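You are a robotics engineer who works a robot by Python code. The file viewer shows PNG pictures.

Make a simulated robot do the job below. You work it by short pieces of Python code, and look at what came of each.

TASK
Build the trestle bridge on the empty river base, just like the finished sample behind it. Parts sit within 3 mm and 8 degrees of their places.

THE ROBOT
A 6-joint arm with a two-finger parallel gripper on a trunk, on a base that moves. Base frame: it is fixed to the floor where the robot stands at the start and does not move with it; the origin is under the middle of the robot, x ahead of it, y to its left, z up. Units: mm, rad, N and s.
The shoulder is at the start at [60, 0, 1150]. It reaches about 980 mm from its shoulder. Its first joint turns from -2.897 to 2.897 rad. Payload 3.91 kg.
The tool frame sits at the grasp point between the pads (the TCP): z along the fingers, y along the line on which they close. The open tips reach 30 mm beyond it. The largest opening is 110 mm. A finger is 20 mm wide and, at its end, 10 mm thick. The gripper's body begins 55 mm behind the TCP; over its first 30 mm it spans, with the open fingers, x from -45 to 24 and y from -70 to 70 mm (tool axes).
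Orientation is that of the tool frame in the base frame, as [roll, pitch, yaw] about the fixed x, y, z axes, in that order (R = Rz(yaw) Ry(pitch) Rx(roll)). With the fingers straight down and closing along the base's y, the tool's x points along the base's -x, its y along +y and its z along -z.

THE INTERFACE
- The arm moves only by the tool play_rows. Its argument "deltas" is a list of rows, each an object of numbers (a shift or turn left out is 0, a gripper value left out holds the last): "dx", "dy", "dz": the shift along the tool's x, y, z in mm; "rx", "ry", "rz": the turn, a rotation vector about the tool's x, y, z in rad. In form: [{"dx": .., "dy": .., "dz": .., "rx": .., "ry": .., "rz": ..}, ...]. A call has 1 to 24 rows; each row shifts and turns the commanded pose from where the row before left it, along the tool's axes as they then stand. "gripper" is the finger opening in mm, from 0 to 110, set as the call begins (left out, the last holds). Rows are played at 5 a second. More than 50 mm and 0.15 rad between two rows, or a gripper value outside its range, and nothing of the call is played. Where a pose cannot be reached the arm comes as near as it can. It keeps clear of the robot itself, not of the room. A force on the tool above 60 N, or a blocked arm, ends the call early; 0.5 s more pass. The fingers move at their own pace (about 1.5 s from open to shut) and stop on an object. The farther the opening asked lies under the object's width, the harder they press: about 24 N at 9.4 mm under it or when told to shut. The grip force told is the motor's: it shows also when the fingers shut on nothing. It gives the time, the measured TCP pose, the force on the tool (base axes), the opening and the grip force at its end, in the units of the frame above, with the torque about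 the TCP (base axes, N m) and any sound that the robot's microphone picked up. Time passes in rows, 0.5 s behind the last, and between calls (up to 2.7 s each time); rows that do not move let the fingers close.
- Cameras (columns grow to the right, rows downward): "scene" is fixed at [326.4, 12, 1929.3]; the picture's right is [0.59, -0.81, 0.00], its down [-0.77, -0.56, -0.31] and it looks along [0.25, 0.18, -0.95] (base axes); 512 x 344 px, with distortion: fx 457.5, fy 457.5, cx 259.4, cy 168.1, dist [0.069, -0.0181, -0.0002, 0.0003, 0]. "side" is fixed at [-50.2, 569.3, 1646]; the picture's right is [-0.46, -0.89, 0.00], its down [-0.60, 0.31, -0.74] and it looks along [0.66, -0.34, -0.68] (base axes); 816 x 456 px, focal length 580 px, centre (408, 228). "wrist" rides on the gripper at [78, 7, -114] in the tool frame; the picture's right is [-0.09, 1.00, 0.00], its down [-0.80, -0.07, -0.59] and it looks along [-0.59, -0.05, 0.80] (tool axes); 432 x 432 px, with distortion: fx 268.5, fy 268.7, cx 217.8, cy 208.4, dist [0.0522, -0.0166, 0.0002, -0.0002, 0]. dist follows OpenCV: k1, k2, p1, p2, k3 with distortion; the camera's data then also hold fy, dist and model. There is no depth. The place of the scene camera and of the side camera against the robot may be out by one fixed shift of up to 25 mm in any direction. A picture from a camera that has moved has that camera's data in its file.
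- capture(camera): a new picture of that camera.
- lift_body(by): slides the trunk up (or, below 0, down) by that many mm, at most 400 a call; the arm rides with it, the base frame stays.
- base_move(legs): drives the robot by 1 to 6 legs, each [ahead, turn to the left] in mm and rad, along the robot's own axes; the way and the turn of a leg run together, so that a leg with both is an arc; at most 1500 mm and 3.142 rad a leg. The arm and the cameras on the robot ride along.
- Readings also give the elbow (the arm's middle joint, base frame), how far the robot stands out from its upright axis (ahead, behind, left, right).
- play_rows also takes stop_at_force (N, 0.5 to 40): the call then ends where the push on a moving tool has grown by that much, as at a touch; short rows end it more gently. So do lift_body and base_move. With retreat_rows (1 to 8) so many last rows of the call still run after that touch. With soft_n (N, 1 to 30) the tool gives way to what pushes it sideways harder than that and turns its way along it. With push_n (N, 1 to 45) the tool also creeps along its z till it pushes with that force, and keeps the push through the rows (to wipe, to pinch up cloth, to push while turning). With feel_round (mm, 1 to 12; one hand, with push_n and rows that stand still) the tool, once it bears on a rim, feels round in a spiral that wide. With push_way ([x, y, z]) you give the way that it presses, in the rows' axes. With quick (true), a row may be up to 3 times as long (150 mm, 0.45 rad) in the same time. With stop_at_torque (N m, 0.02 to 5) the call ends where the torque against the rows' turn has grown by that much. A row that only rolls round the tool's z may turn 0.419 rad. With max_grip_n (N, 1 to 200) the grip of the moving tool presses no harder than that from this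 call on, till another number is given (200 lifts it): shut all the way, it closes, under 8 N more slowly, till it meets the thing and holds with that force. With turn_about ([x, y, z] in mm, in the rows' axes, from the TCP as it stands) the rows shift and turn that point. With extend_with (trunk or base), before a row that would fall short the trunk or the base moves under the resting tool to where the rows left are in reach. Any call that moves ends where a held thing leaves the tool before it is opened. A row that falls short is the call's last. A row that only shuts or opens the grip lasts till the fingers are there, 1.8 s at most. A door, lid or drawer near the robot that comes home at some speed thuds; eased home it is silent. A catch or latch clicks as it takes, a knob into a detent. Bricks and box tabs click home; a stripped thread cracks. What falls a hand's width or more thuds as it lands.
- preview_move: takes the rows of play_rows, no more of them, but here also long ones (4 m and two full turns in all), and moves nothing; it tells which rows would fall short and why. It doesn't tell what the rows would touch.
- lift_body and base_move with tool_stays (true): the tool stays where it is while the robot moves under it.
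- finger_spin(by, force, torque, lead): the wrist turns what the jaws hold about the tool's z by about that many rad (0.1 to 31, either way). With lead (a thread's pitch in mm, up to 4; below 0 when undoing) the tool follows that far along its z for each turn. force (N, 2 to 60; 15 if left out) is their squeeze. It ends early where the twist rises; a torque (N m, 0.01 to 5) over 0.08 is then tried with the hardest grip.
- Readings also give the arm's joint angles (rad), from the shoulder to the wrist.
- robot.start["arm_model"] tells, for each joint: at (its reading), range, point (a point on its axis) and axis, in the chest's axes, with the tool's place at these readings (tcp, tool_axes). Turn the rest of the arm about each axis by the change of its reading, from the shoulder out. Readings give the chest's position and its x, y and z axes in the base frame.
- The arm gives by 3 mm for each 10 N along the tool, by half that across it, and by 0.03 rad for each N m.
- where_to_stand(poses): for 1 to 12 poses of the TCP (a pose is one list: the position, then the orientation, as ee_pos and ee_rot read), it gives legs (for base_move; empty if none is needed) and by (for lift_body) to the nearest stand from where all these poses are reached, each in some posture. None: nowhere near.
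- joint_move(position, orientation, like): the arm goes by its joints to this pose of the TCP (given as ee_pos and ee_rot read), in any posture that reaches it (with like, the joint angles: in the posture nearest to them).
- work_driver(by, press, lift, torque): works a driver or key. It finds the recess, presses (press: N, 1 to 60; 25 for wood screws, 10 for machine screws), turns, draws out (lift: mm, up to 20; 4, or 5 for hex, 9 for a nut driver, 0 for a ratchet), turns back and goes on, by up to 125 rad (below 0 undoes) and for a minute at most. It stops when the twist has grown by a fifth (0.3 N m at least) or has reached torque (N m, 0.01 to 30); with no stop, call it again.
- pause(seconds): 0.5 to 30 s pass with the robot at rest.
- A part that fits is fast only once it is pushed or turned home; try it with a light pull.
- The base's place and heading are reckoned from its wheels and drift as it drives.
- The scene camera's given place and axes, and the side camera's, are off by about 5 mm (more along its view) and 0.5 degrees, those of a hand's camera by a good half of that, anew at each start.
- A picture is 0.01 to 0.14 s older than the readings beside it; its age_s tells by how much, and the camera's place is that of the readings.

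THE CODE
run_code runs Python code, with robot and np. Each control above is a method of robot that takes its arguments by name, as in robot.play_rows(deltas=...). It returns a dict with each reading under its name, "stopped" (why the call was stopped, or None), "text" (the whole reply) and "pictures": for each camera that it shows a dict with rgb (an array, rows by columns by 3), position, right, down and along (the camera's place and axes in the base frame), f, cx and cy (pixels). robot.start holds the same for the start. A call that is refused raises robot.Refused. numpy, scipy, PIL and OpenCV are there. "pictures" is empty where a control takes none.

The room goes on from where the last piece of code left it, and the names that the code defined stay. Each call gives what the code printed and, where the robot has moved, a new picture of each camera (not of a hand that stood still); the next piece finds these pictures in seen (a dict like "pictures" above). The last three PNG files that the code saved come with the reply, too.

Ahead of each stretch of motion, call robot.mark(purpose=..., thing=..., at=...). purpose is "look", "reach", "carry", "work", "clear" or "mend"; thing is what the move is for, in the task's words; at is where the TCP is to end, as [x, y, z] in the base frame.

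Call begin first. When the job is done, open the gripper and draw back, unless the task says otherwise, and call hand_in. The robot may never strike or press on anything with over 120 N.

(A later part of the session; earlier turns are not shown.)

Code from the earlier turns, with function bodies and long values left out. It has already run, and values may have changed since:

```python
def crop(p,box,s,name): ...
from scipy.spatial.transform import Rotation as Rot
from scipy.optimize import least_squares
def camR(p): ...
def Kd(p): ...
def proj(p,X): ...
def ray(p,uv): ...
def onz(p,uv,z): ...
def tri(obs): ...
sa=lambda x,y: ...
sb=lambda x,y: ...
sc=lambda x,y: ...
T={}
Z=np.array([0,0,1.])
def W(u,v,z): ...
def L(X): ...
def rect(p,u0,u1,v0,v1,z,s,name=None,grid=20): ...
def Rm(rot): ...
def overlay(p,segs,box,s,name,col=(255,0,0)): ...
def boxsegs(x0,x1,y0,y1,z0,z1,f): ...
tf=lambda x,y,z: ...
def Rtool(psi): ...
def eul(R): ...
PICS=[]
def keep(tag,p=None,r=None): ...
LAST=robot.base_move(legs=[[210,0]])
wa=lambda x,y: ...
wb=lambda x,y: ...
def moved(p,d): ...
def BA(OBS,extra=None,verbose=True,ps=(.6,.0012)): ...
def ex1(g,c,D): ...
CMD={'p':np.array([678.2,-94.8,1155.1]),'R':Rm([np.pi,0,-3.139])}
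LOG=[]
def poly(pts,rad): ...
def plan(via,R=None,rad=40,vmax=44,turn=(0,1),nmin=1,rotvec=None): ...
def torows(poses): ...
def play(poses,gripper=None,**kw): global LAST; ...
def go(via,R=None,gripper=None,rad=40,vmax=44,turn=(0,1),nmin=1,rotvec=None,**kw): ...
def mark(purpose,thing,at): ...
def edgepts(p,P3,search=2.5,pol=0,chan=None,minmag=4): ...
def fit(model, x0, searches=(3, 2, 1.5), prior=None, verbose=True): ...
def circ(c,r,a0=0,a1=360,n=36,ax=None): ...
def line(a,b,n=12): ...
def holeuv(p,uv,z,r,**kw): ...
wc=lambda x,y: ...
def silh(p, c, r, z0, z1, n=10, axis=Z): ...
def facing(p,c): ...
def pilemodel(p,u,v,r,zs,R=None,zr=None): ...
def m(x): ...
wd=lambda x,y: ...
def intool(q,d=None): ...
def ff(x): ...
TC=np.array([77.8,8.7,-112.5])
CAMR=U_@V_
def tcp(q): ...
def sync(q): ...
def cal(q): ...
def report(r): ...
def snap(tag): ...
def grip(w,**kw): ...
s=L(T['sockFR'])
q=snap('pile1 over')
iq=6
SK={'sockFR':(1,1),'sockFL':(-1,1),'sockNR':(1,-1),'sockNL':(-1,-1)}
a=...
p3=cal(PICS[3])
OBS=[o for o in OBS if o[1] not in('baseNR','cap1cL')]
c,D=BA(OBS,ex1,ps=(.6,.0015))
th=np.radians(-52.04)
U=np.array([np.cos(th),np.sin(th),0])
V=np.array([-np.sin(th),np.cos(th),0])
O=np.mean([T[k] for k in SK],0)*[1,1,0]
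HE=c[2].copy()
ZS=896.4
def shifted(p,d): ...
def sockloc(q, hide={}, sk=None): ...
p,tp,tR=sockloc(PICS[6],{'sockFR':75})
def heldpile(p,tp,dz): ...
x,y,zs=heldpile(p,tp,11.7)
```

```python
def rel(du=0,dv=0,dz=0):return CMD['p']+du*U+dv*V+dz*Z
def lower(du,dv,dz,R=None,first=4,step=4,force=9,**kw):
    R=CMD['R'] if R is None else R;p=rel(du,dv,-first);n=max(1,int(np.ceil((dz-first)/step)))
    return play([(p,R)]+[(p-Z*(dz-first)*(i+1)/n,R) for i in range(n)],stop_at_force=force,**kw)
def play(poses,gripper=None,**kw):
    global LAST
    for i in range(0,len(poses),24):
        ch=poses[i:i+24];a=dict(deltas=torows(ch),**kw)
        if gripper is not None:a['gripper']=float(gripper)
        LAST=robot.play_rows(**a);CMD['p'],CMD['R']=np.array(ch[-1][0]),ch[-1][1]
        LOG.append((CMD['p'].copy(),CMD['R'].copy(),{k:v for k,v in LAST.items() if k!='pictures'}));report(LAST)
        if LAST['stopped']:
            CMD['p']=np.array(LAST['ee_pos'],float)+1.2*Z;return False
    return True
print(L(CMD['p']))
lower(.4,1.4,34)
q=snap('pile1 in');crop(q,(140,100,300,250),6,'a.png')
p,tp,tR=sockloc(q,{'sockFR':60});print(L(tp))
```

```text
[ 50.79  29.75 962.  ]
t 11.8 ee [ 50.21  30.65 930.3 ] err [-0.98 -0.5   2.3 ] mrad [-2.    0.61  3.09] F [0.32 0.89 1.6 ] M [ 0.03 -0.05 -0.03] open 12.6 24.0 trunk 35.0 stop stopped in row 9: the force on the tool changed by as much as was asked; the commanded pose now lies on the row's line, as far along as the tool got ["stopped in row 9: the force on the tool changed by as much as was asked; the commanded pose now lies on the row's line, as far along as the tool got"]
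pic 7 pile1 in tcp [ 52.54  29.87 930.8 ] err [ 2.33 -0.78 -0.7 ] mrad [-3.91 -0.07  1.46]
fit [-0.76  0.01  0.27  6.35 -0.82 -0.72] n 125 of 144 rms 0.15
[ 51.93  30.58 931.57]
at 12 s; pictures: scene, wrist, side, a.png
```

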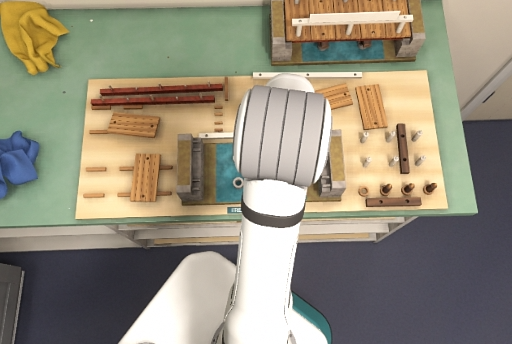

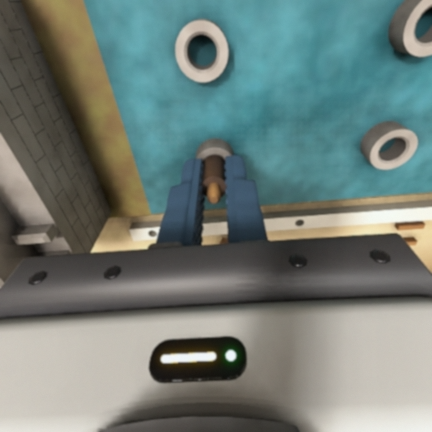

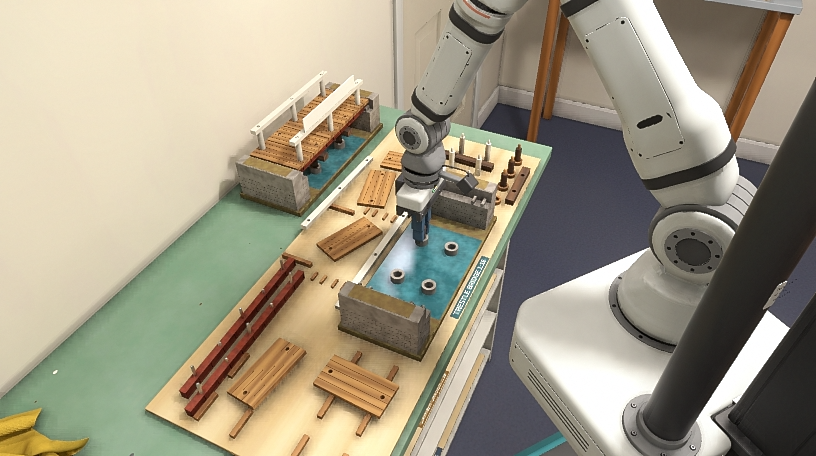

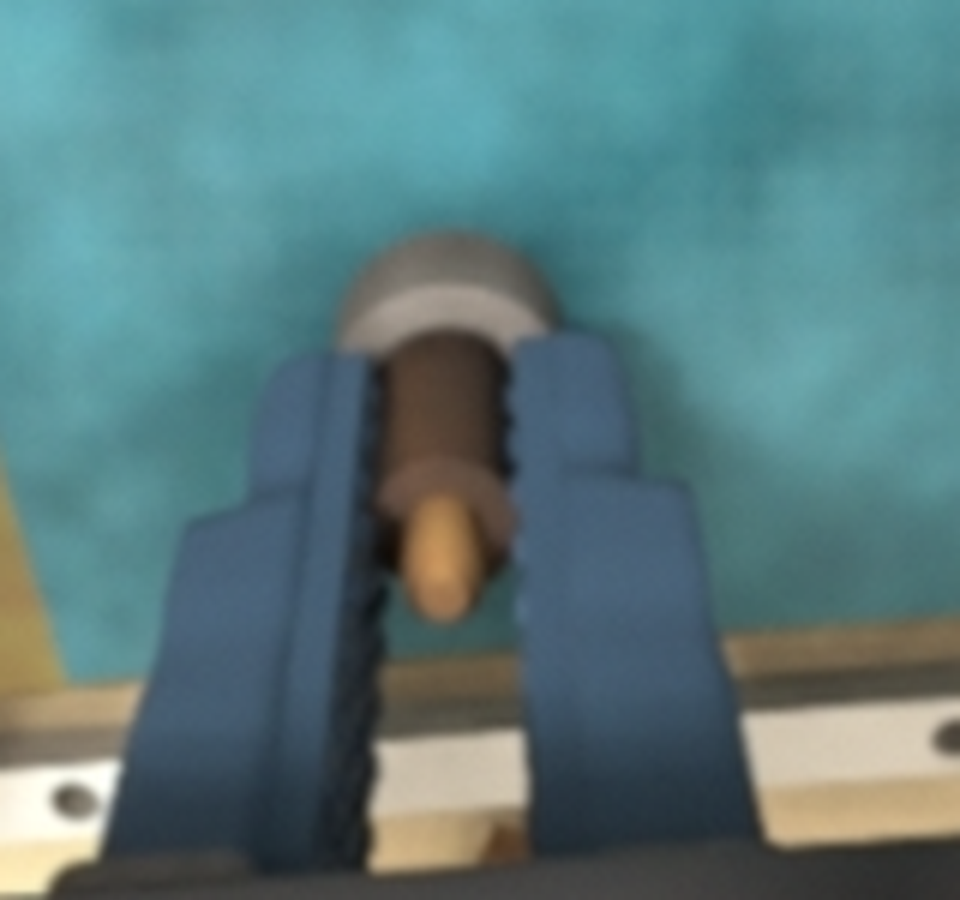

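```python
def play(poses,gripper=None,**kw):
    global LAST
    for i in range(0,len(poses),24):
        ch=poses[i:i+24];a=dict(deltas=torows(ch),**kw);p0=CMD['p'].copy();R0=CMD['R'].copy()
        if gripper is not None:a['gripper']=float(gripper)
        LAST=robot.play_rows(**a);CMD['p'],CMD['R']=np.array(ch[-1][0]),ch[-1][1]
        LOG.append((CMD['p'].copy(),CMD['R'].copy(),{k:v for k,v in LAST.items() if k!='pictures'}));report(LAST)
        if LAST['stopped']:
            pts=np.array([p0]+[c_[0] for c_ in ch]);Rs=[R0]+[c_[1] for c_ in ch];e=np.array(LAST['ee_pos'],float)+1.0*Z
            dense=np.concatenate([np.linspace(a_,b_,100) for a_,b_ in zip(pts[:-1],pts[1:])]);j=np.linalg.norm(dense-e,axis=1).argmin()
            CMD['p']=dense[j];CMD['R']=Rs[j//100+1];print('cmd now',L(CMD['p']));return False
    return True
def report(r):
    e=np.array(r['ee_pos'])-CMD['p'];w=Rot.from_matrix(Rm(r['ee_rot'])@CMD['R'].T).as_rotvec();B=np.array([U,V,Z])
    extra=[l[:160] for l in r['text'].split('\n') if l.split(':')[0] not in('clock','ee_pos','ee_rot','wrist_force','wrist_torque','opening','grasp_force','joint angles','elbow',"joints allow a turn about the tool's z of",'trunk travel left (down, up)','robot x, y, heading','stands out','chest position','chest axes')]
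    print('t',r['clock'],'ee',L(r['ee_pos']),'err',B@e,'mrad',B@w*1000,'F',B@r['wrist_force'],'M',B@r['wrist_torque'],'open',r['opening'],r['grasp_force'],'trunk',r['trunk travel left (down, up)'][1],extra)
CMD['p']=W(51.6,30.6,931.0)
def nudge_cmd(q,k=.35):
    p,R=tcp(q);CMD['p']=CMD['p']+k*(p-CMD['p']);CMD['R']=Rot.from_rotvec(k*.6*Rot.from_matrix(R@CMD['R'].T).as_rotvec()).as_matrix()@CMD['R']
def release(w,thing):mark('clear',thing,CMD['p']);grip(w)
def reach_pile(u,v=-53):
    a=L(CMD['p']);mark('reach','pile',W(u,v,917))
    go([W(a[0],a[1],1012),W(u,v,1012),W(u,v,917)],Rtool(270),rad=[45,50])
    q=snap('pile at');p=cal(q);tp=L(tcp(q)[0])
    x=fit(lambda x:pilemodel(p,x[0],x[1],6.95,906.8),[u,v],searches=(5,2,1.5));print('offset',x-tp[:2])
    overlay(p,[a[1] for a in pilemodel(p,x[0],x[1],6.95,906.8)],(140,100,300,250),5,'a.png');return x-tp[:2],tp[2]-906.8
release(34,'pile')
off,dz=reach_pile(290)
```

```text
t 12.6 ee [ 50.27  30.73 930.  ] err [-1.33  0.13 -1.  ] mrad [-3.98  2.62  3.09] F [-0.06 -0.08  0.1 ] M [-0.02  0.01 -0.02] open 33.2 0.1 trunk 35.0 ['mean force: [0.39, 0.15, 0.35]']
t 15.5 ee [290.09 -51.73 914.1 ] err [ 0.09  1.27 -2.9 ] mrad [-3.01  3.59  5.06] F [0.91 0.68 0.6 ] M [0.   0.   0.01] open 33.2 0.1 trunk 35.0 []
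pic 8 pile at tcp [291.87 -51.28 915.68] err [ 1.87  1.72 -1.32] mrad [-1.42  1.21  5.52]
fit [290.59 -51.42] n 40 of 42 rms 0.22
offset [-1.28 -0.14]
at 15 s; pictures: scene, wrist, side, a.png
```

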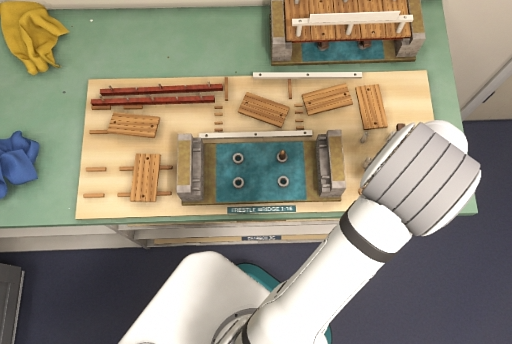

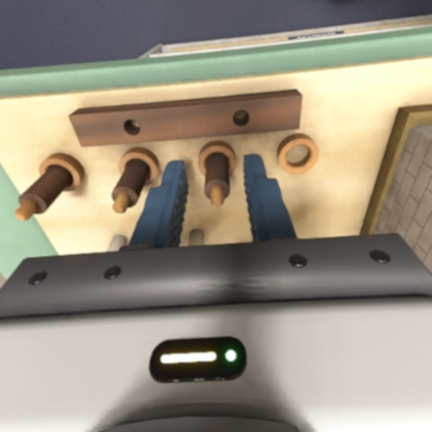

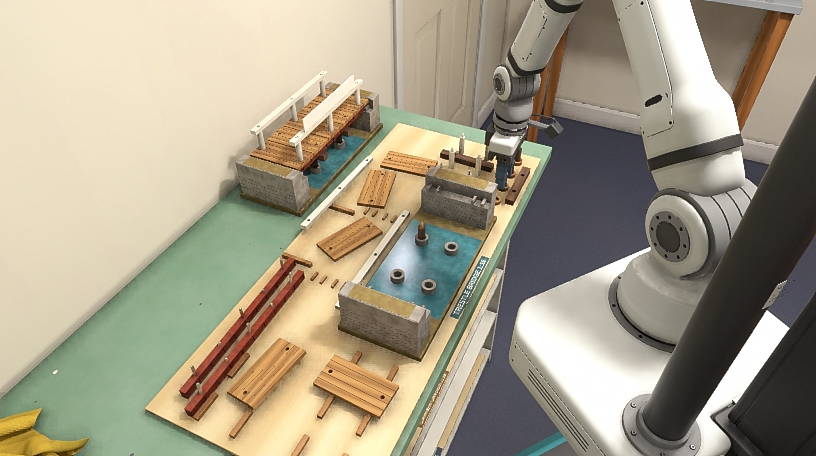

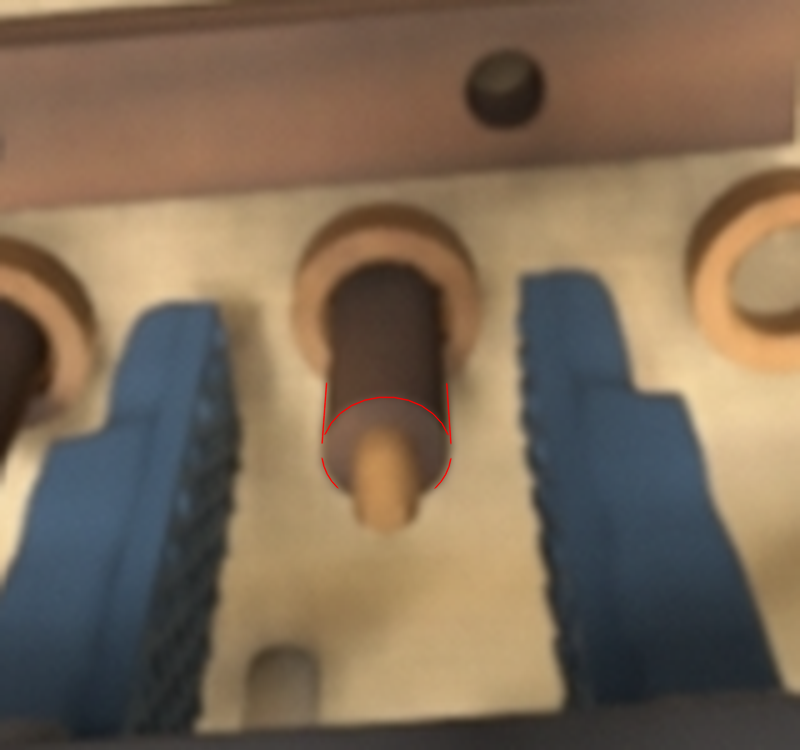

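```python
def close(du=0,dv=0,dz=0,R=None,w=0,**kw):
    R=CMD['R'] if R is None else R;p=rel(du,dv,dz)
    return play([(p,R),(p,R)] if max(abs(du),abs(dv),abs(dz))>0 else [(p,R)],gripper=w,**kw)
def carry_pile(key,hide):
    q=snap('pile held');dz=L(tcp(q)[0])[2]-906.8
    a=L(CMD['p']);s=np.array(SK[key])*[52,30];mark('carry','pile',W(s[0],s[1],930))
    go([W(a[0],a[1],1040),W(s[0],s[1],1040),W(s[0],s[1],957)],Rtool(270),rad=[45,55])
    q=snap('pile over');p,tp,tR=sockloc(q,hide);print('tcp',L(tp),'dz',dz)
    x,y,zs=heldpile(p,tp,dz);e=s-(.6*x+.4*(y-[0,.9]));print('corr',e)
    overlay(p,[circ(W(*x,zs),7),circ(W(*y,zs-39.3),7)]+[(circ(W(52*a,30*b,ZS),12.6),(0,255,0)) for a,b in SK.values()],(0,0,432,250),3.5,'a.png')
    return e,zs-39.6-880
nudge_cmd(PICS[-1]);close(-1.2,0,1.5)
e,h=carry_pile('sockFL',{'sockFL':70,'sockFR':80});print(e,h)
```

```text
t 16.2 ee [288.74 -51.82 918.  ] err [-0.71  0.57 -0.04] mrad [-2.71  1.33  3.9 ] F [-0.32  0.25 -0.6 ] M [ 0.03 -0.03 -0.02] open 12.5 23.9 trunk 35.0 []
pic 9 pile held tcp [291.49 -51.12 918.06] err [2.04 1.28 0.02] mrad [-1.47  0.4   2.38]
t 19.6 ee [-53.87  28.27 955.6 ] err [-1.87 -1.73 -1.4 ] mrad [-3.01  3.59  5.06] F [ 0.05 -0.42  0.1 ] M [-0.01  0.03 -0.04] open 12.4 24.1 trunk 35.0 []
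pic 10 pile over tcp [-52.16  27.6  956.59] err [-0.16 -2.4  -0.41] mrad [-2.39  2.66  4.09]
fit [ 0.02  0.39  0.46  1.9   1.57 -1.2 ] n 139 of 144 rms 0.15
tcp [-52.22  28.19 957.18] dz 11.25674323715532
fit [-51.85  28.14] n 14 of 14 rms 0.44
fit [-52.5  24.9] n 18 of 18 rms 0.37
corr [0.11 3.52]
[0.11 3.52] 26.32520822559752
at 20 s; pictures: scene, wrist, side, a.png
```

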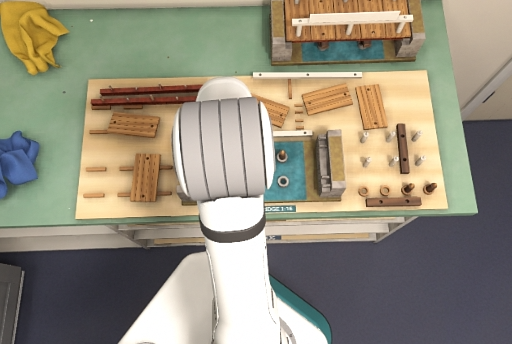

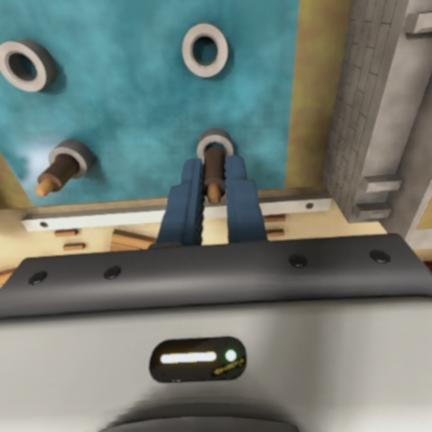

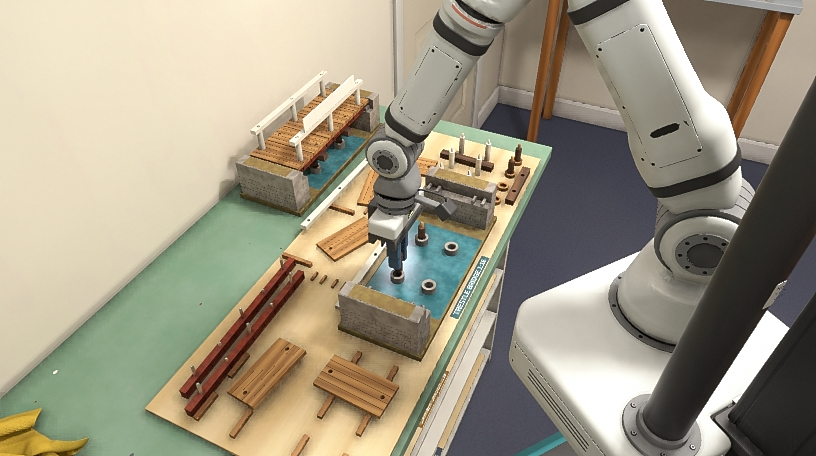

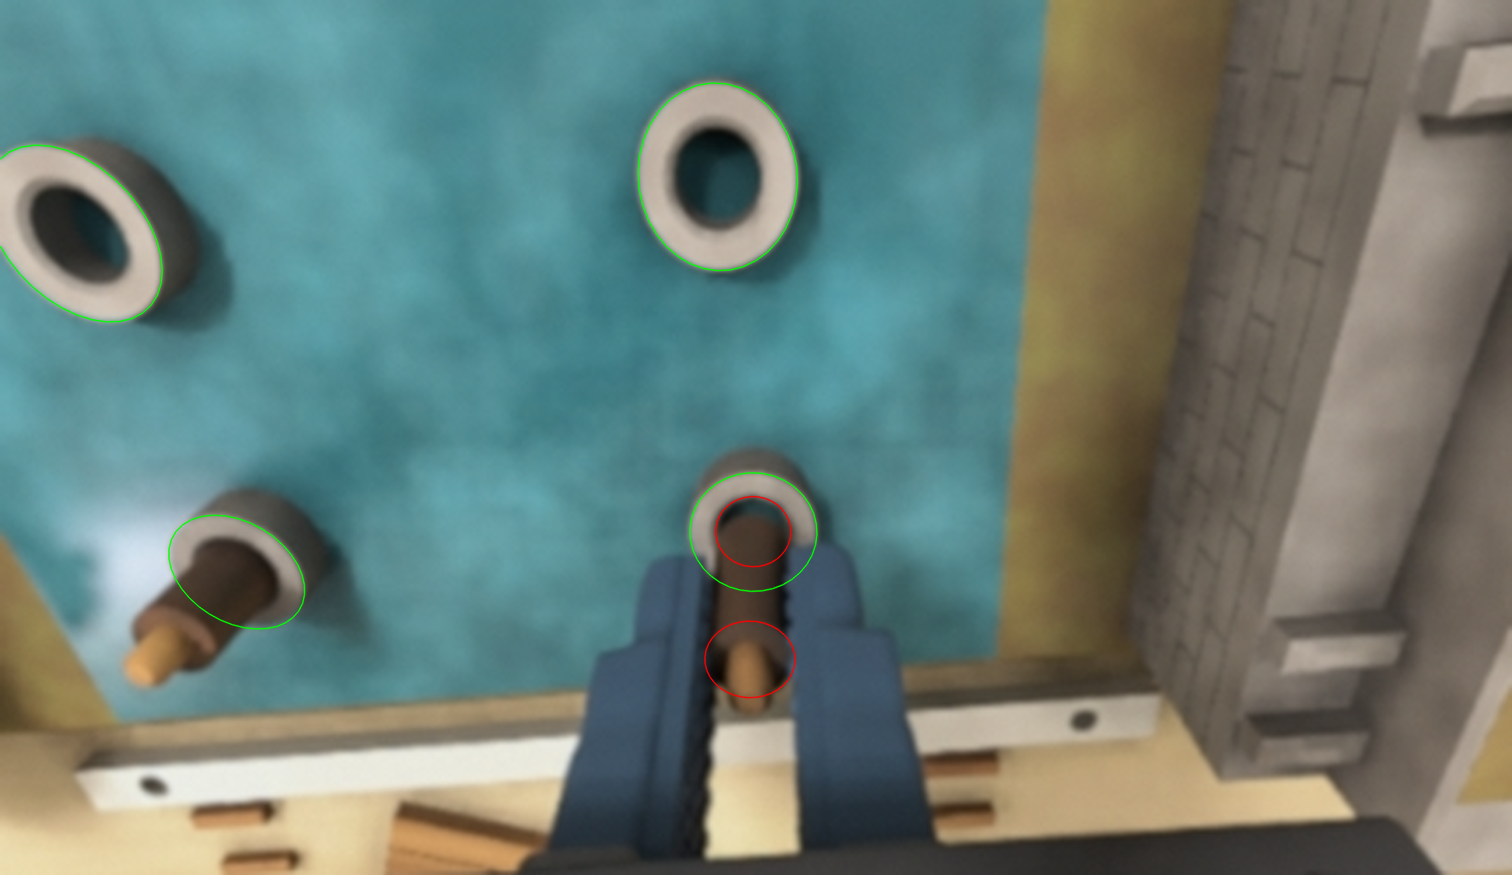

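```python
def rough(p,tp):return p
lower(-.1,1.5,29.5)
q=snap('pile2 in');p,tp,tR=sockloc(q,{'sockFL':55,'sockFR':80});print(L(tp));crop(q,(140,100,300,250),5,'a.png')
```

```text
t 21.9 ee [-53.32  31.26 930.5 ] err [-1.22 -0.24  3.  ] mrad [-3.    1.59  5.06] F [-0.1  -0.94  2.5 ] M [0.01 0.01 0.01] open 12.4 24.4 trunk 35.0 ["stopped in row 8: the force on the tool changed by as much as was asked; the commanded pose now lies on the row's line, as far along as the tool got"]
cmd now [-52.1   31.5  931.51]
pic 11 pile2 in tcp [-51.04  30.23 932.25] err [ 1.06 -1.27  0.74] mrad [-2.98  2.56  3.85]
fit [-0.8   0.42 -0.08  2.45  1.85 -0.36] n 124 of 144 rms 0.19
[-52.02  30.92 932.34]
at 22 s; pictures: scene, wrist, side, a.png
```

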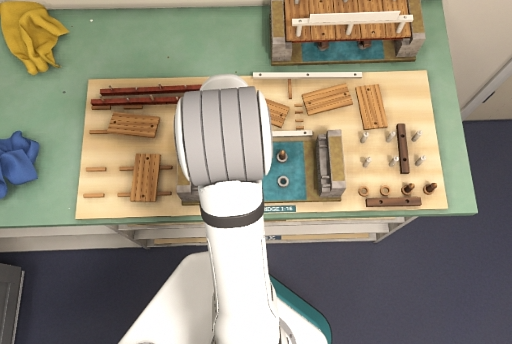

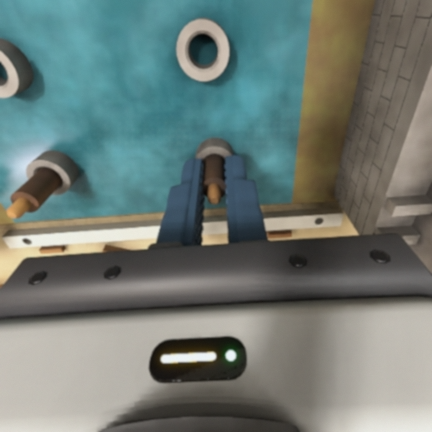

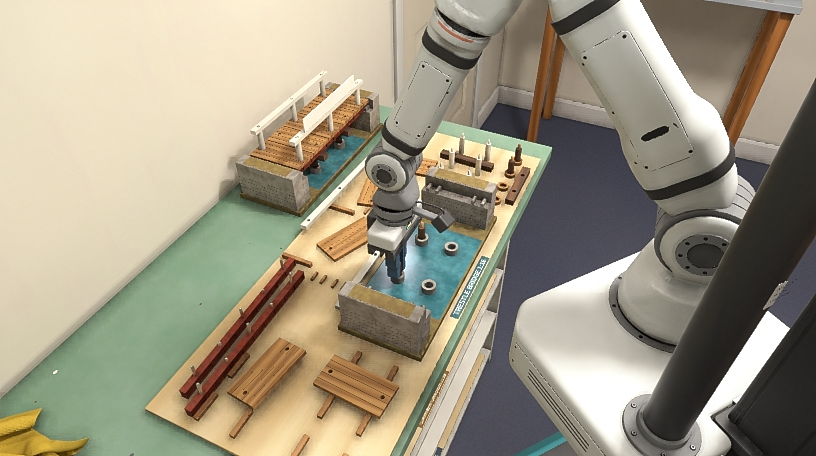

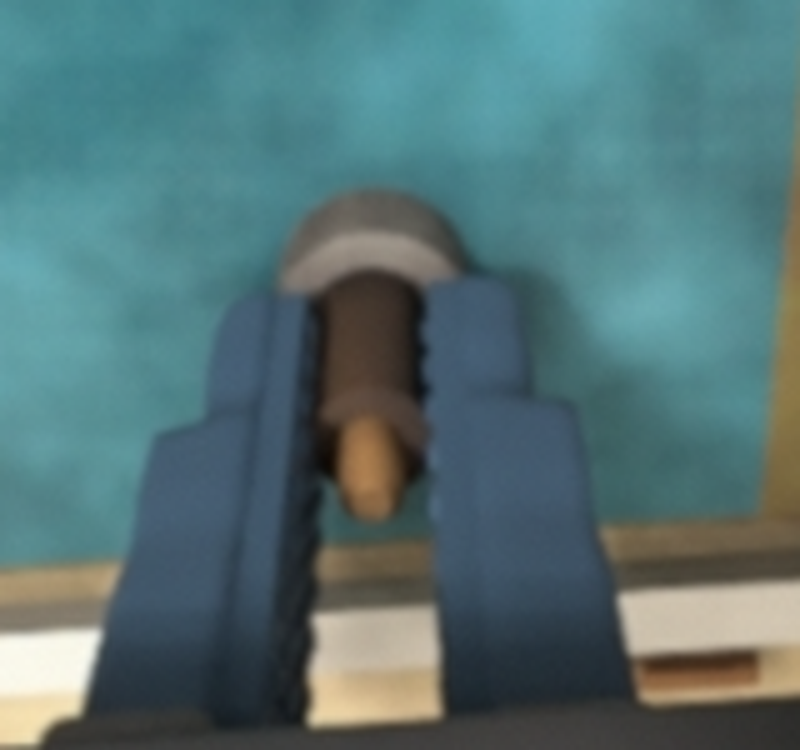

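```python
CMD['R']=Rot.from_rotvec((-2.4*U+2*V+3.5*Z)*1e-3).as_matrix()@CMD['R'];CMD['p']=rel(.5,-.5,.5)
release(34,'pile')
off,dz=reach_pile(340)
assert abs(off).max()<4
close(off[0]*.7,off[1]*.5,np.clip(11.3-dz,-2,2)*.5)
q=snap('pile held');dzp=L(tcp(q)[0])[2]-906.8
def carry_pile(key,hide,dz):
    a=L(CMD['p']);s=np.array(SK[key])*[52,30];mark('carry','pile',W(s[0],s[1],930))
    go([W(a[0],a[1],1040),W(s[0],s[1],1040),W(s[0],s[1],957)],Rtool(270),rad=[45,55])
    return look_pile(s,hide,dz)
def look_pile(s,hide,dz):
    q=snap('pile over');p,tp,tR=sockloc(q,hide);print('tcp',L(tp),'cmd',L(CMD['p']),'dz',dz)
    x,y,zs=heldpile(p,tp,dz);e=s-(x+[0,.2]);print('corr',e)
    overlay(p,[circ(W(*x,zs),7),circ(W(*x,zs-39.3),7)]+[(circ(W(52*a,30*b,ZS),12.6),(0,255,0)) for a,b in SK.values()],(0,0,432,250),3.5,'a.png')
    return e,zs-39.6-880
e,h=carry_pile('sockNR',{'sockNR':70,'sockFR':None,'sockFL':70},dzp)
LAST=robot.pause(seconds=.6)
e,h=look_pile(np.array([52,-30]),{'sockNR':70,'sockFR':None,'sockFL':70},dzp)
```

```text
t 22.7 ee [-53.33  31.4  930.3 ] err [-1.73  0.4  -1.71] mrad [-0.6  -0.41  1.56] F [-0.17 -0.38  0.5 ] M [-0.01 -0.01  0.  ] open 34.7 0.0 trunk 35.0 ['mean force: [0.16, -0.1, 0.29]']
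t 26.1 ee [337.09 -53.26 916.9 ] err [-2.91 -0.26 -0.1 ] mrad [-1.    0.59 -3.93] F [-0.34 -0.11 -0.6 ] M [-0.02  0.01 -0.01] open 34.7 0.0 trunk 35.0 []
pic 12 pile at tcp [339.07 -52.68 917.4 ] err [-0.93  0.32  0.4 ] mrad [-1.2   0.21 -5.09]
fit [340.3  -51.68] n 40 of 42 rms 0.23
offset [1.23 1.  ]
t 27.0 ee [339.09 -52.8  916.  ] err [-1.76 -0.3  -1.35] mrad [-1.    0.59 -3.93] F [ 0.3  -0.11  0.6 ] M [ 0.01  0.   -0.02] open 12.6 23.9 trunk 35.0 []
pic 13 pile held tcp [339.63 -54.19 918.18] err [-1.22 -1.69  0.83] mrad [-0.42 -0.89 -5.48]
t 30.1 ee [ 50.95 -31.32 955.3 ] err [-1.05 -1.32 -1.7 ] mrad [-1.    0.59 -3.93] F [ 0.37  0.47 -0.6 ] M [ 0.    0.02 -0.01] open 12.6 24.4 trunk 35.0 []
pic 14 pile over tcp [ 52.87 -30.27 957.47] err [ 0.87 -0.27  0.47] mrad [-0.27  1.03 -5.09]
fit [-1.11 -0.53 -0.65  1.79  0.97 -0.1 ] n 114 of 108 rms 0.12
tcp [ 51.66 -30.6  956.95] cmd [ 52. -30. 957.] dz 11.375221308521986
fit [ 51.8  -29.04] n 12 of 14 rms 0.29
fit [ 50.06 -30.38] n 7 of 18 rms 0.49
corr [ 0.2  -1.16]
pic 15 pile over tcp [ 52.99 -29.71 957.56] err [0.99 0.29 0.56] mrad [-0.38  0.69 -5.21]
fit [-0.89 -0.73 -0.59  2.34  1.78 -0.05] n 114 of 108 rms 0.11
tcp [ 51.91 -30.18 957.14] cmd [ 52. -30. 957.] dz 11.375221308521986
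fit [ 52.08 -28.6 ] n 12 of 14 rms 0.33
fit [ 52.21 -28.22] n 16 of 18 rms 0.32
corr [-0.08 -1.6 ]
at 31 s; pictures: scene, wrist, side, a.png
```

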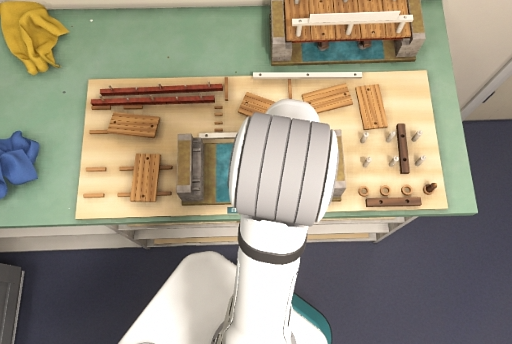

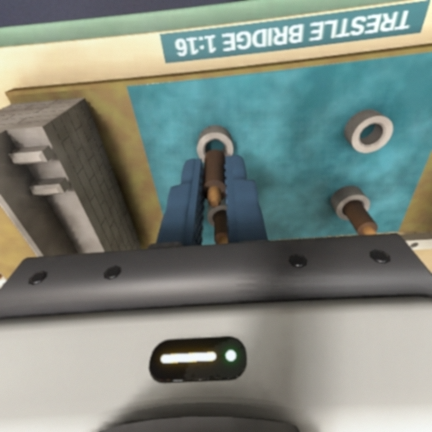

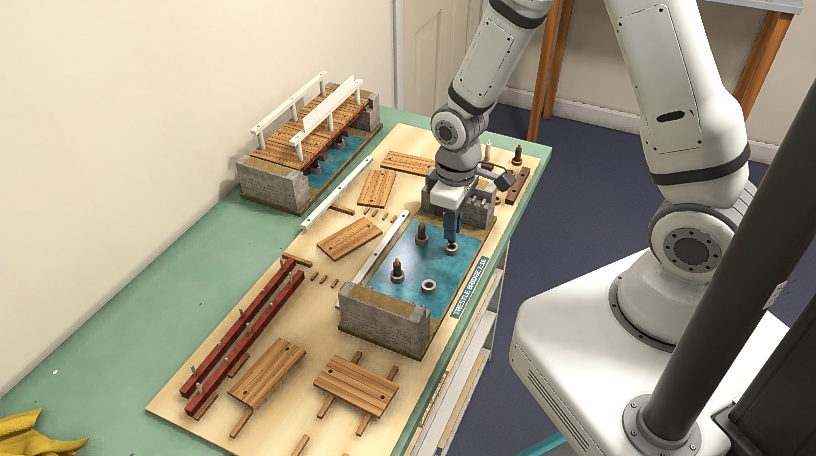

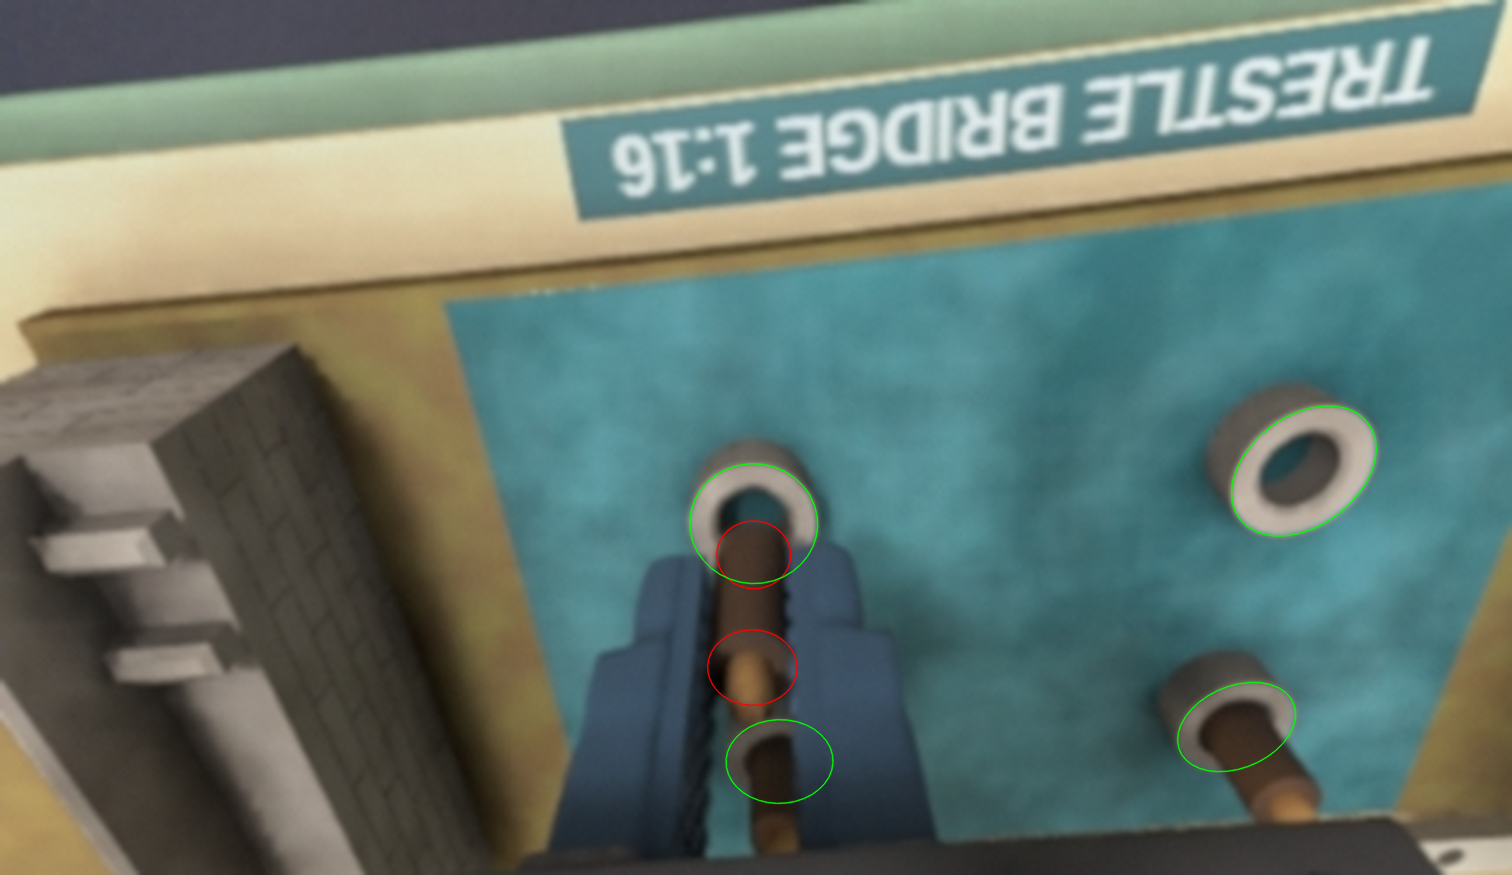

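```python
ok=lower(0,-1.4,h+3)
q=snap('pile3 in');p,tp,tR=sockloc(q,{'sockNR':55,'sockFR':None,'sockFL':60});print(L(tp))
assert L(tp)[2]<934
release(34,'pile')
off,dz=reach_pile(390)
assert abs(off).max()<4
close(off[0]*.7,off[1]*.5,np.clip(11.3-dz,-2,2)*.5)
q=snap('pile held');dzp=L(tcp(q)[0])[2]-906.8
e,h=carry_pile('sockNL',{'sockNL':70,'sockFL':None,'sockFR':70,'sockNR':80},dzp)
```

```text
t 33.0 ee [ 51.49 -30.47 930.3 ] err [-0.51  0.93  2.47] mrad [ 0.    0.59 -3.93] F [0.11 0.3  1.8 ] M [ 0.03  0.   -0.01] open 12.6 24.5 trunk 35.0 ["stopped in row 8: the force on the tool changed by as much as was asked; the commanded pose now lies on the row's line, as far along as the tool got"]
cmd now [ 52.   -31.4  931.28]
pic 16 pile3 in tcp [ 51.68 -30.02 930.01] err [-0.32  1.38 -1.27] mrad [-0.98  1.08 -5.97]
fit [ 0.26 -1.12  1.01  3.13 -0.73  0.75] n 95 of 108 rms 0.12
[ 51.96 -30.78 931.27]
t 33.8 ee [ 50.22 -31.76 929.2 ] err [-1.78 -0.36 -2.08] mrad [-1.    0.59 -3.93] F [ 0.05 -0.42  0.7 ] M [0.03 0.04 0.02] open 34.3 0.1 trunk 35.0 ['mean force: [0.08, 0.14, 0.18]']
t 37.0 ee [388.86 -53.07 916.5 ] err [-1.14 -0.07 -0.5 ] mrad [-1.    0.59 -3.93] F [ 0.46 -0.87 -1.4 ] M [-0.01  0.03 -0.02] open 34.3 0.0 trunk 35.0 []
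pic 17 pile at tcp [389.98 -54.33 914.72] err [-0.02 -1.33 -2.28] mrad [-0.63  3.11 -4.28]
fit [390.08 -54.23] n 37 of 42 rms 0.3
offset [0.1 0.1]
t 37.9 ee [389.38 -53.86 916.8 ] err [-0.69 -0.91 -1.2 ] mrad [-1.    0.59 -3.93] F [-0.16  0.12  0.3 ] M [0.03 0.   0.03] open 12.6 23.9 trunk 35.0 []
pic 18 pile held tcp [389.25 -52.69 917.23] err [-0.81  0.26 -0.77] mrad [-0.86  0.78 -4.31]
t 41.8 ee [-53.45 -30.53 955.5 ] err [-1.45 -0.53 -1.5 ] mrad [-1.    0.59 -3.93] F [ 0.42  0.05 -0.4 ] M [-0.02 -0.03 -0.02] open 12.6 24.0 trunk 35.0 []
pic 19 pile over tcp [-50.92 -29.65 957.24] err [1.08 0.35 0.24] mrad [-0.62  0.82 -4.17]
fit [-1.35 -0.9   0.28  2.88  0.89 -1.06] n 111 of 108 rms 0.13
tcp [-52.29 -30.23 957.74] cmd [-52. -30. 957.] dz 10.426410717598742
fit [-52.14 -29.75] n 13 of 14 rms 0.58
fit [-51.92 -29.14] n 16 of 18 rms 0.22
corr [ 0.14 -0.45]
at 42 s; pictures: scene, wrist, side, a.png
```

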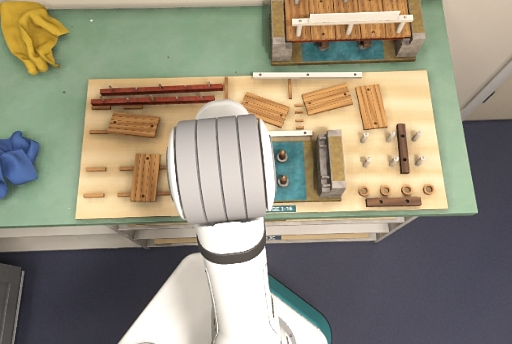

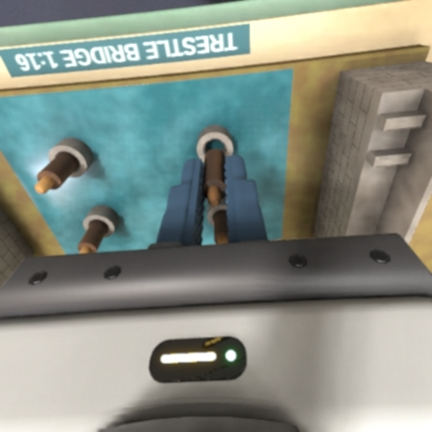

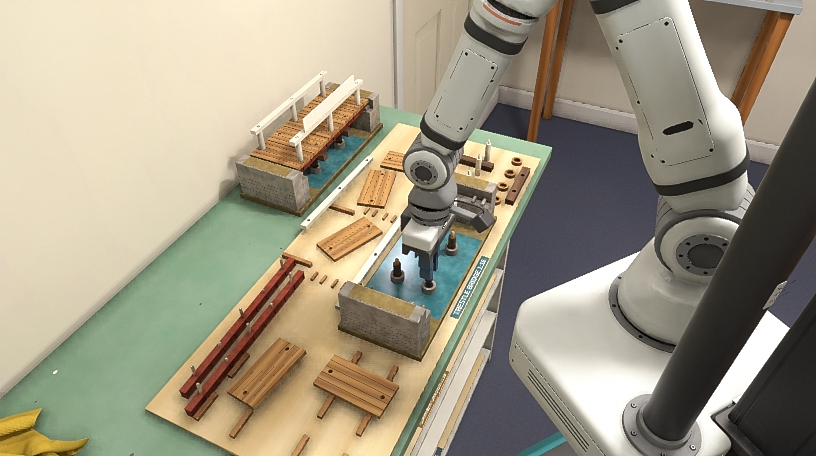

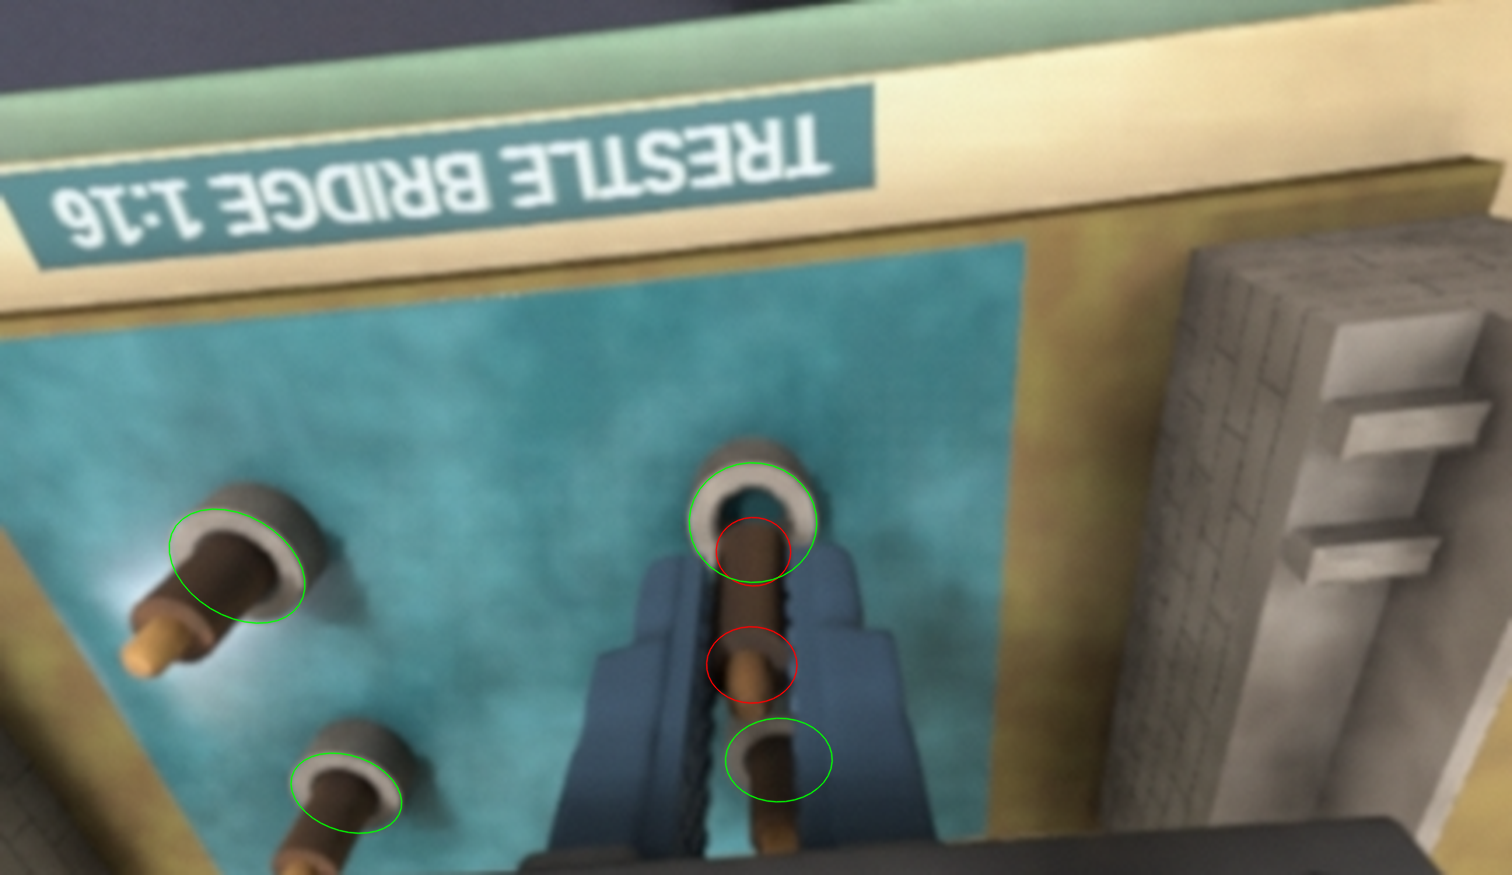

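```python
ok=lower(0,-.7,h+3)
q=snap('pile4 in');p,tp,tR=sockloc(q,{'sockNL':55,'sockFL':None,'sockFR':60,'sockNR':70});print(L(tp))
HIDE={6:{'sockFR':75},10:{'sockFL':70,'sockFR':80},11:{'sockFL':55,'sockFR':80},14:{'sockNR':70,'sockFR':None,'sockFL':70},19:{'sockNL':70,'sockFL':None,'sockFR':70,'sockNR':80},7:{'sockFR':60}}
OBS=[o for o in OBS if not(o[0]==6 and o[1] in SK)]
for i,hd in HIDE.items():
    p,_,_=sockloc(PICS[i],hd)
    for k,(a,b) in SK.items():
        if k in hd and hd[k] is None:continue
        cc=W(52*a,30*b,ZS);f=facing(p,cc);hh=hd.get(k,180);uv=proj(p,cc)[0]
        if not(10<uv[0]<422):continue
        x=fit(lambda x:[(p,circ(W(x[0],x[1],ZS),12.6,f-hh,f+hh),dict(chan=[1,0,0],minmag=10))],[52*a,30*b],searches=(1.5,),verbose=False)
        OBS.append((i,k,tuple(proj(p,W(*x,ZS))[0]),.12 if hh==180 else .3))
for i in(8,12,17):
    p=cal(PICS[i])
    for k in('cap1a','cap1b'):
        uv,r=holeuv(p,proj(p,T[k])[0],882.6,4.3);uv,r=holeuv(p,uv,882.6,4.3)
        if abs(r-4.25)<.35:OBS.append((i,k,tuple(uv),.2))
        print(i,k,r,L(onz(p,uv,882.6)[0]))
T['railN_L']=W(-129,96,877.5)
for i,ks in((10,('railN_R','railN_L')),(11,('railN_R','railN_L')),(7,('railN_R','railN_M'))):
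    p,_,_=sockloc(PICS[i],HIDE[i])
    for k in ks:uv,r=holeuv(p,proj(p,T[k])[0],877.5,3.);OBS.append((i,k,tuple(uv),.25));print(i,k,r)
c,D=BA(OBS,ex1,ps=(.6,.0012))
for k in list(SK)+['railN_L','railN_M','railN_R','cap1a','cap1b','cap2a','cap2b','boardNR','abR_NR']:print(k,L(T[k]))
```

```text
t 44.1 ee [-54.12 -29.76 929.8 ] err [-2.12  0.94  3.51] mrad [ 0.    0.59 -3.93] F [-0.16  1.26  1.4 ] M [ 0.03 -0.05 -0.02] open 12.6 24.0 trunk 35.0 ["stopped in row 8: the force on the tool changed by as much as was asked; the commanded pose now lies on the row's line, as far along as the tool got"]
cmd now [-52.  -30.7 930.8]
pic 20 pile4 in tcp [-51.51 -30.12 930.96] err [0.49 0.58 0.17] mrad [-0.59 -0.93 -5.21]
fit [-0.94 -0.33  0.47  2.86  0.24 -0.72] n 110 of 108 rms 0.17
[-52.43 -30.13 931.66]
fit [-0.77 -0.87  0.61  2.75  1.07  0.33] n 143 of 144 rms 0.1
fit [ 0.02  0.39  0.46  1.9   1.57 -1.2 ] n 139 of 144 rms 0.15
fit [-0.8   0.42 -0.08  2.45  1.85 -0.36] n 124 of 144 rms 0.19
fit [-1.11 -0.53 -0.65  1.79  0.97 -0.1 ] n 114 of 108 rms 0.12
fit [-1.35 -0.9   0.28  2.88  0.89 -1.06] n 111 of 108 rms 0.13
fit [-0.76  0.01  0.27  6.35 -0.82 -0.72] n 125 of 144 rms 0.15
8 cap1a 4.281473153305679 [275.22 -80.82 882.6 ]
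8 cap1b 4.247273379859879 [334.8  -80.52 882.6 ]
12 cap1a 4.2104625434577025 [274.96 -81.05 882.6 ]
12 cap1b 4.384333442205229 [334.67 -81.12 882.6 ]
17 cap1a 3.973922355843408 [275.92 -83.05 882.6 ]
17 cap1b 4.226319908403211 [335.18 -83.14 882.6 ]
fit [ 0.02  0.39  0.46  1.9   1.57 -1.2 ] n 139 of 144 rms 0.15
10 railN_R 2.9480297188769256
10 railN_L 3.028349545289408
fit [-0.8   0.42 -0.08  2.45  1.85 -0.36] n 124 of 144 rms 0.19
11 railN_R 3.051758625943031
11 railN_L 3.1302221125723997
fit [-0.76  0.01  0.27  6.35 -0.82 -0.72] n 125 of 144 rms 0.15
7 railN_R 3.112860266036341
7 railN_M 3.1018352369809024
cost 38.287819935709564 437
[[ -5.35 -15.33  20.88   8.51   9.17   6.11]
 [-13.94   2.89   8.18  -1.29   1.78   2.07]
 [  0.66  -0.    -0.18   2.76  -0.86  -1.17]
 [  1.53   0.16   1.57   0.25  -0.84   0.51]
 [ -0.04  -0.08   0.21   0.4   -0.11   0.5 ]
 [ -0.63   0.34   0.12   0.01   0.31  -0.18]
 [ -0.04  -0.72  -0.21  -0.42   0.18  -0.46]
 [  0.21  -0.18  -0.61  -0.29  -0.83   0.48]
 [  0.11   0.7    0.17   0.67   0.2    0.13]
 [  0.11  -0.54  -0.61  -0.41   0.2   -0.69]
 [ -0.69   0.36   0.23   0.24   0.42  -0.19]
 [  0.12   0.18   0.45   0.12   0.1   -0.39]
 [ -0.1   -0.31  -0.03  -0.17  -0.08   0.5 ]
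 [  0.42  -0.5    0.25  -0.34  -0.22   0.15]
 [  0.17   1.51   0.19   0.61  -0.24   0.23]
 [  0.23  -0.29  -0.32  -0.17   0.02  -0.24]]
sockFR [ 51.75  29.41 896.74]
sockFL [-51.9   29.29 896.68]
sockNR [ 51.83 -30.29 896.82]
sockNL [-51.82 -30.49 896.91]
railN_L [-129.07   95.45  877.61]
railN_M [ -9.25  95.64 877.36]
railN_R [110.52  95.89 877.31]
cap1a [274.17 -81.5  882.27]
cap1b [333.97 -81.43 882.44]
cap2a [340.57  19.02 882.39]
cap2b [342.62  78.44 882.37]
boardNR [428.23 -97.78 869.19]
abR_NR [182.73 -67.71 960.54]
at 44 s; pictures: scene, wrist, side
```

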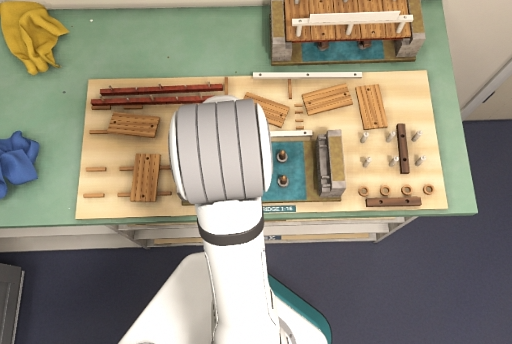

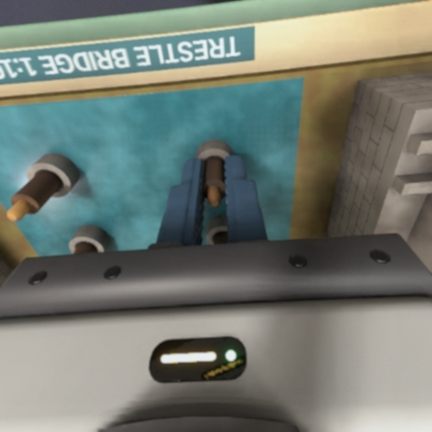

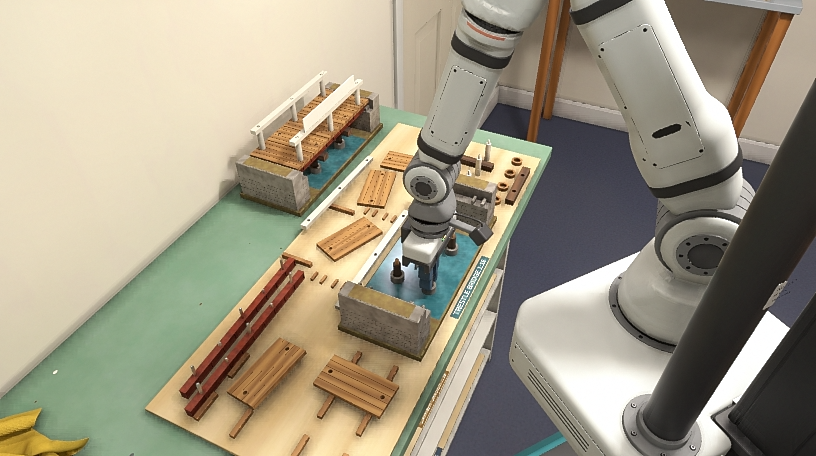

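```python
A=np.array([q['ee_R'].T@(q['position']-q['ee_pos']) for q in PICS if q['tag']!='now']);CAMP=A.mean(0);print(CAMP,A.std(0))
HE=c[2].copy();HE[:3]=0
s=least_squares(ff,[78,7,-114,10,0]);print(s.x,s.fun)
s=least_squares(lambda x:ff(np.r_[x[:2],-112.5,x[2:]]),[78,7,10,0]);print(s.x,s.fun)
# held piles are centred between the pads: their y in the camera's frame
for i in(6,10,14,19):
    p=cal(PICS[i]);tp,R=tcp(PICS[i]);x,y,zs=heldpile(p,tp,11.3);print(i,R.T@(W(*x,zs)-tp))
```

```text
[  77.72    7.3  -113.57] [0.86 0.91 0.98]
[  77.92    8.6  -112.04    9.67    0.58] [ 0.14  0.27 -0.09  0.31  0.13 -0.2  -0.14 -0.03 -0.07 -0.38  0.01  0.31  0.01 -0.26]
[78.16  8.62  9.7   0.71] [ 0.24  0.25  0.    0.29  0.05 -0.2  -0.21 -0.03 -0.17 -0.38  0.15  0.29 -0.08 -0.27]
fit [52.36 28.43] n 14 of 14 rms 0.44
fit [52.29 29.74] n 16 of 18 rms 0.2
6 [ 0.58 -0.24 11.3 ]
fit [-51.92  27.5 ] n 14 of 14 rms 0.44
fit [-52.52  24.16] n 18 of 18 rms 0.41
10 [ 0.08 -0.27 11.3 ]
fit [ 52.87 -28.83] n 12 of 14 rms 0.29
fit [ 53.16 -28.55] n 15 of 18 rms 0.33
14 [-1.44 -0.   11.3 ]
fit [-50.76 -28.72] n 12 of 14 rms 0.46
fit [-50.63 -28.38] n 16 of 18 rms 0.2
19 [-0.94 -0.17 11.3 ]
at 44 s; pictures: none, as the robot has not moved
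```

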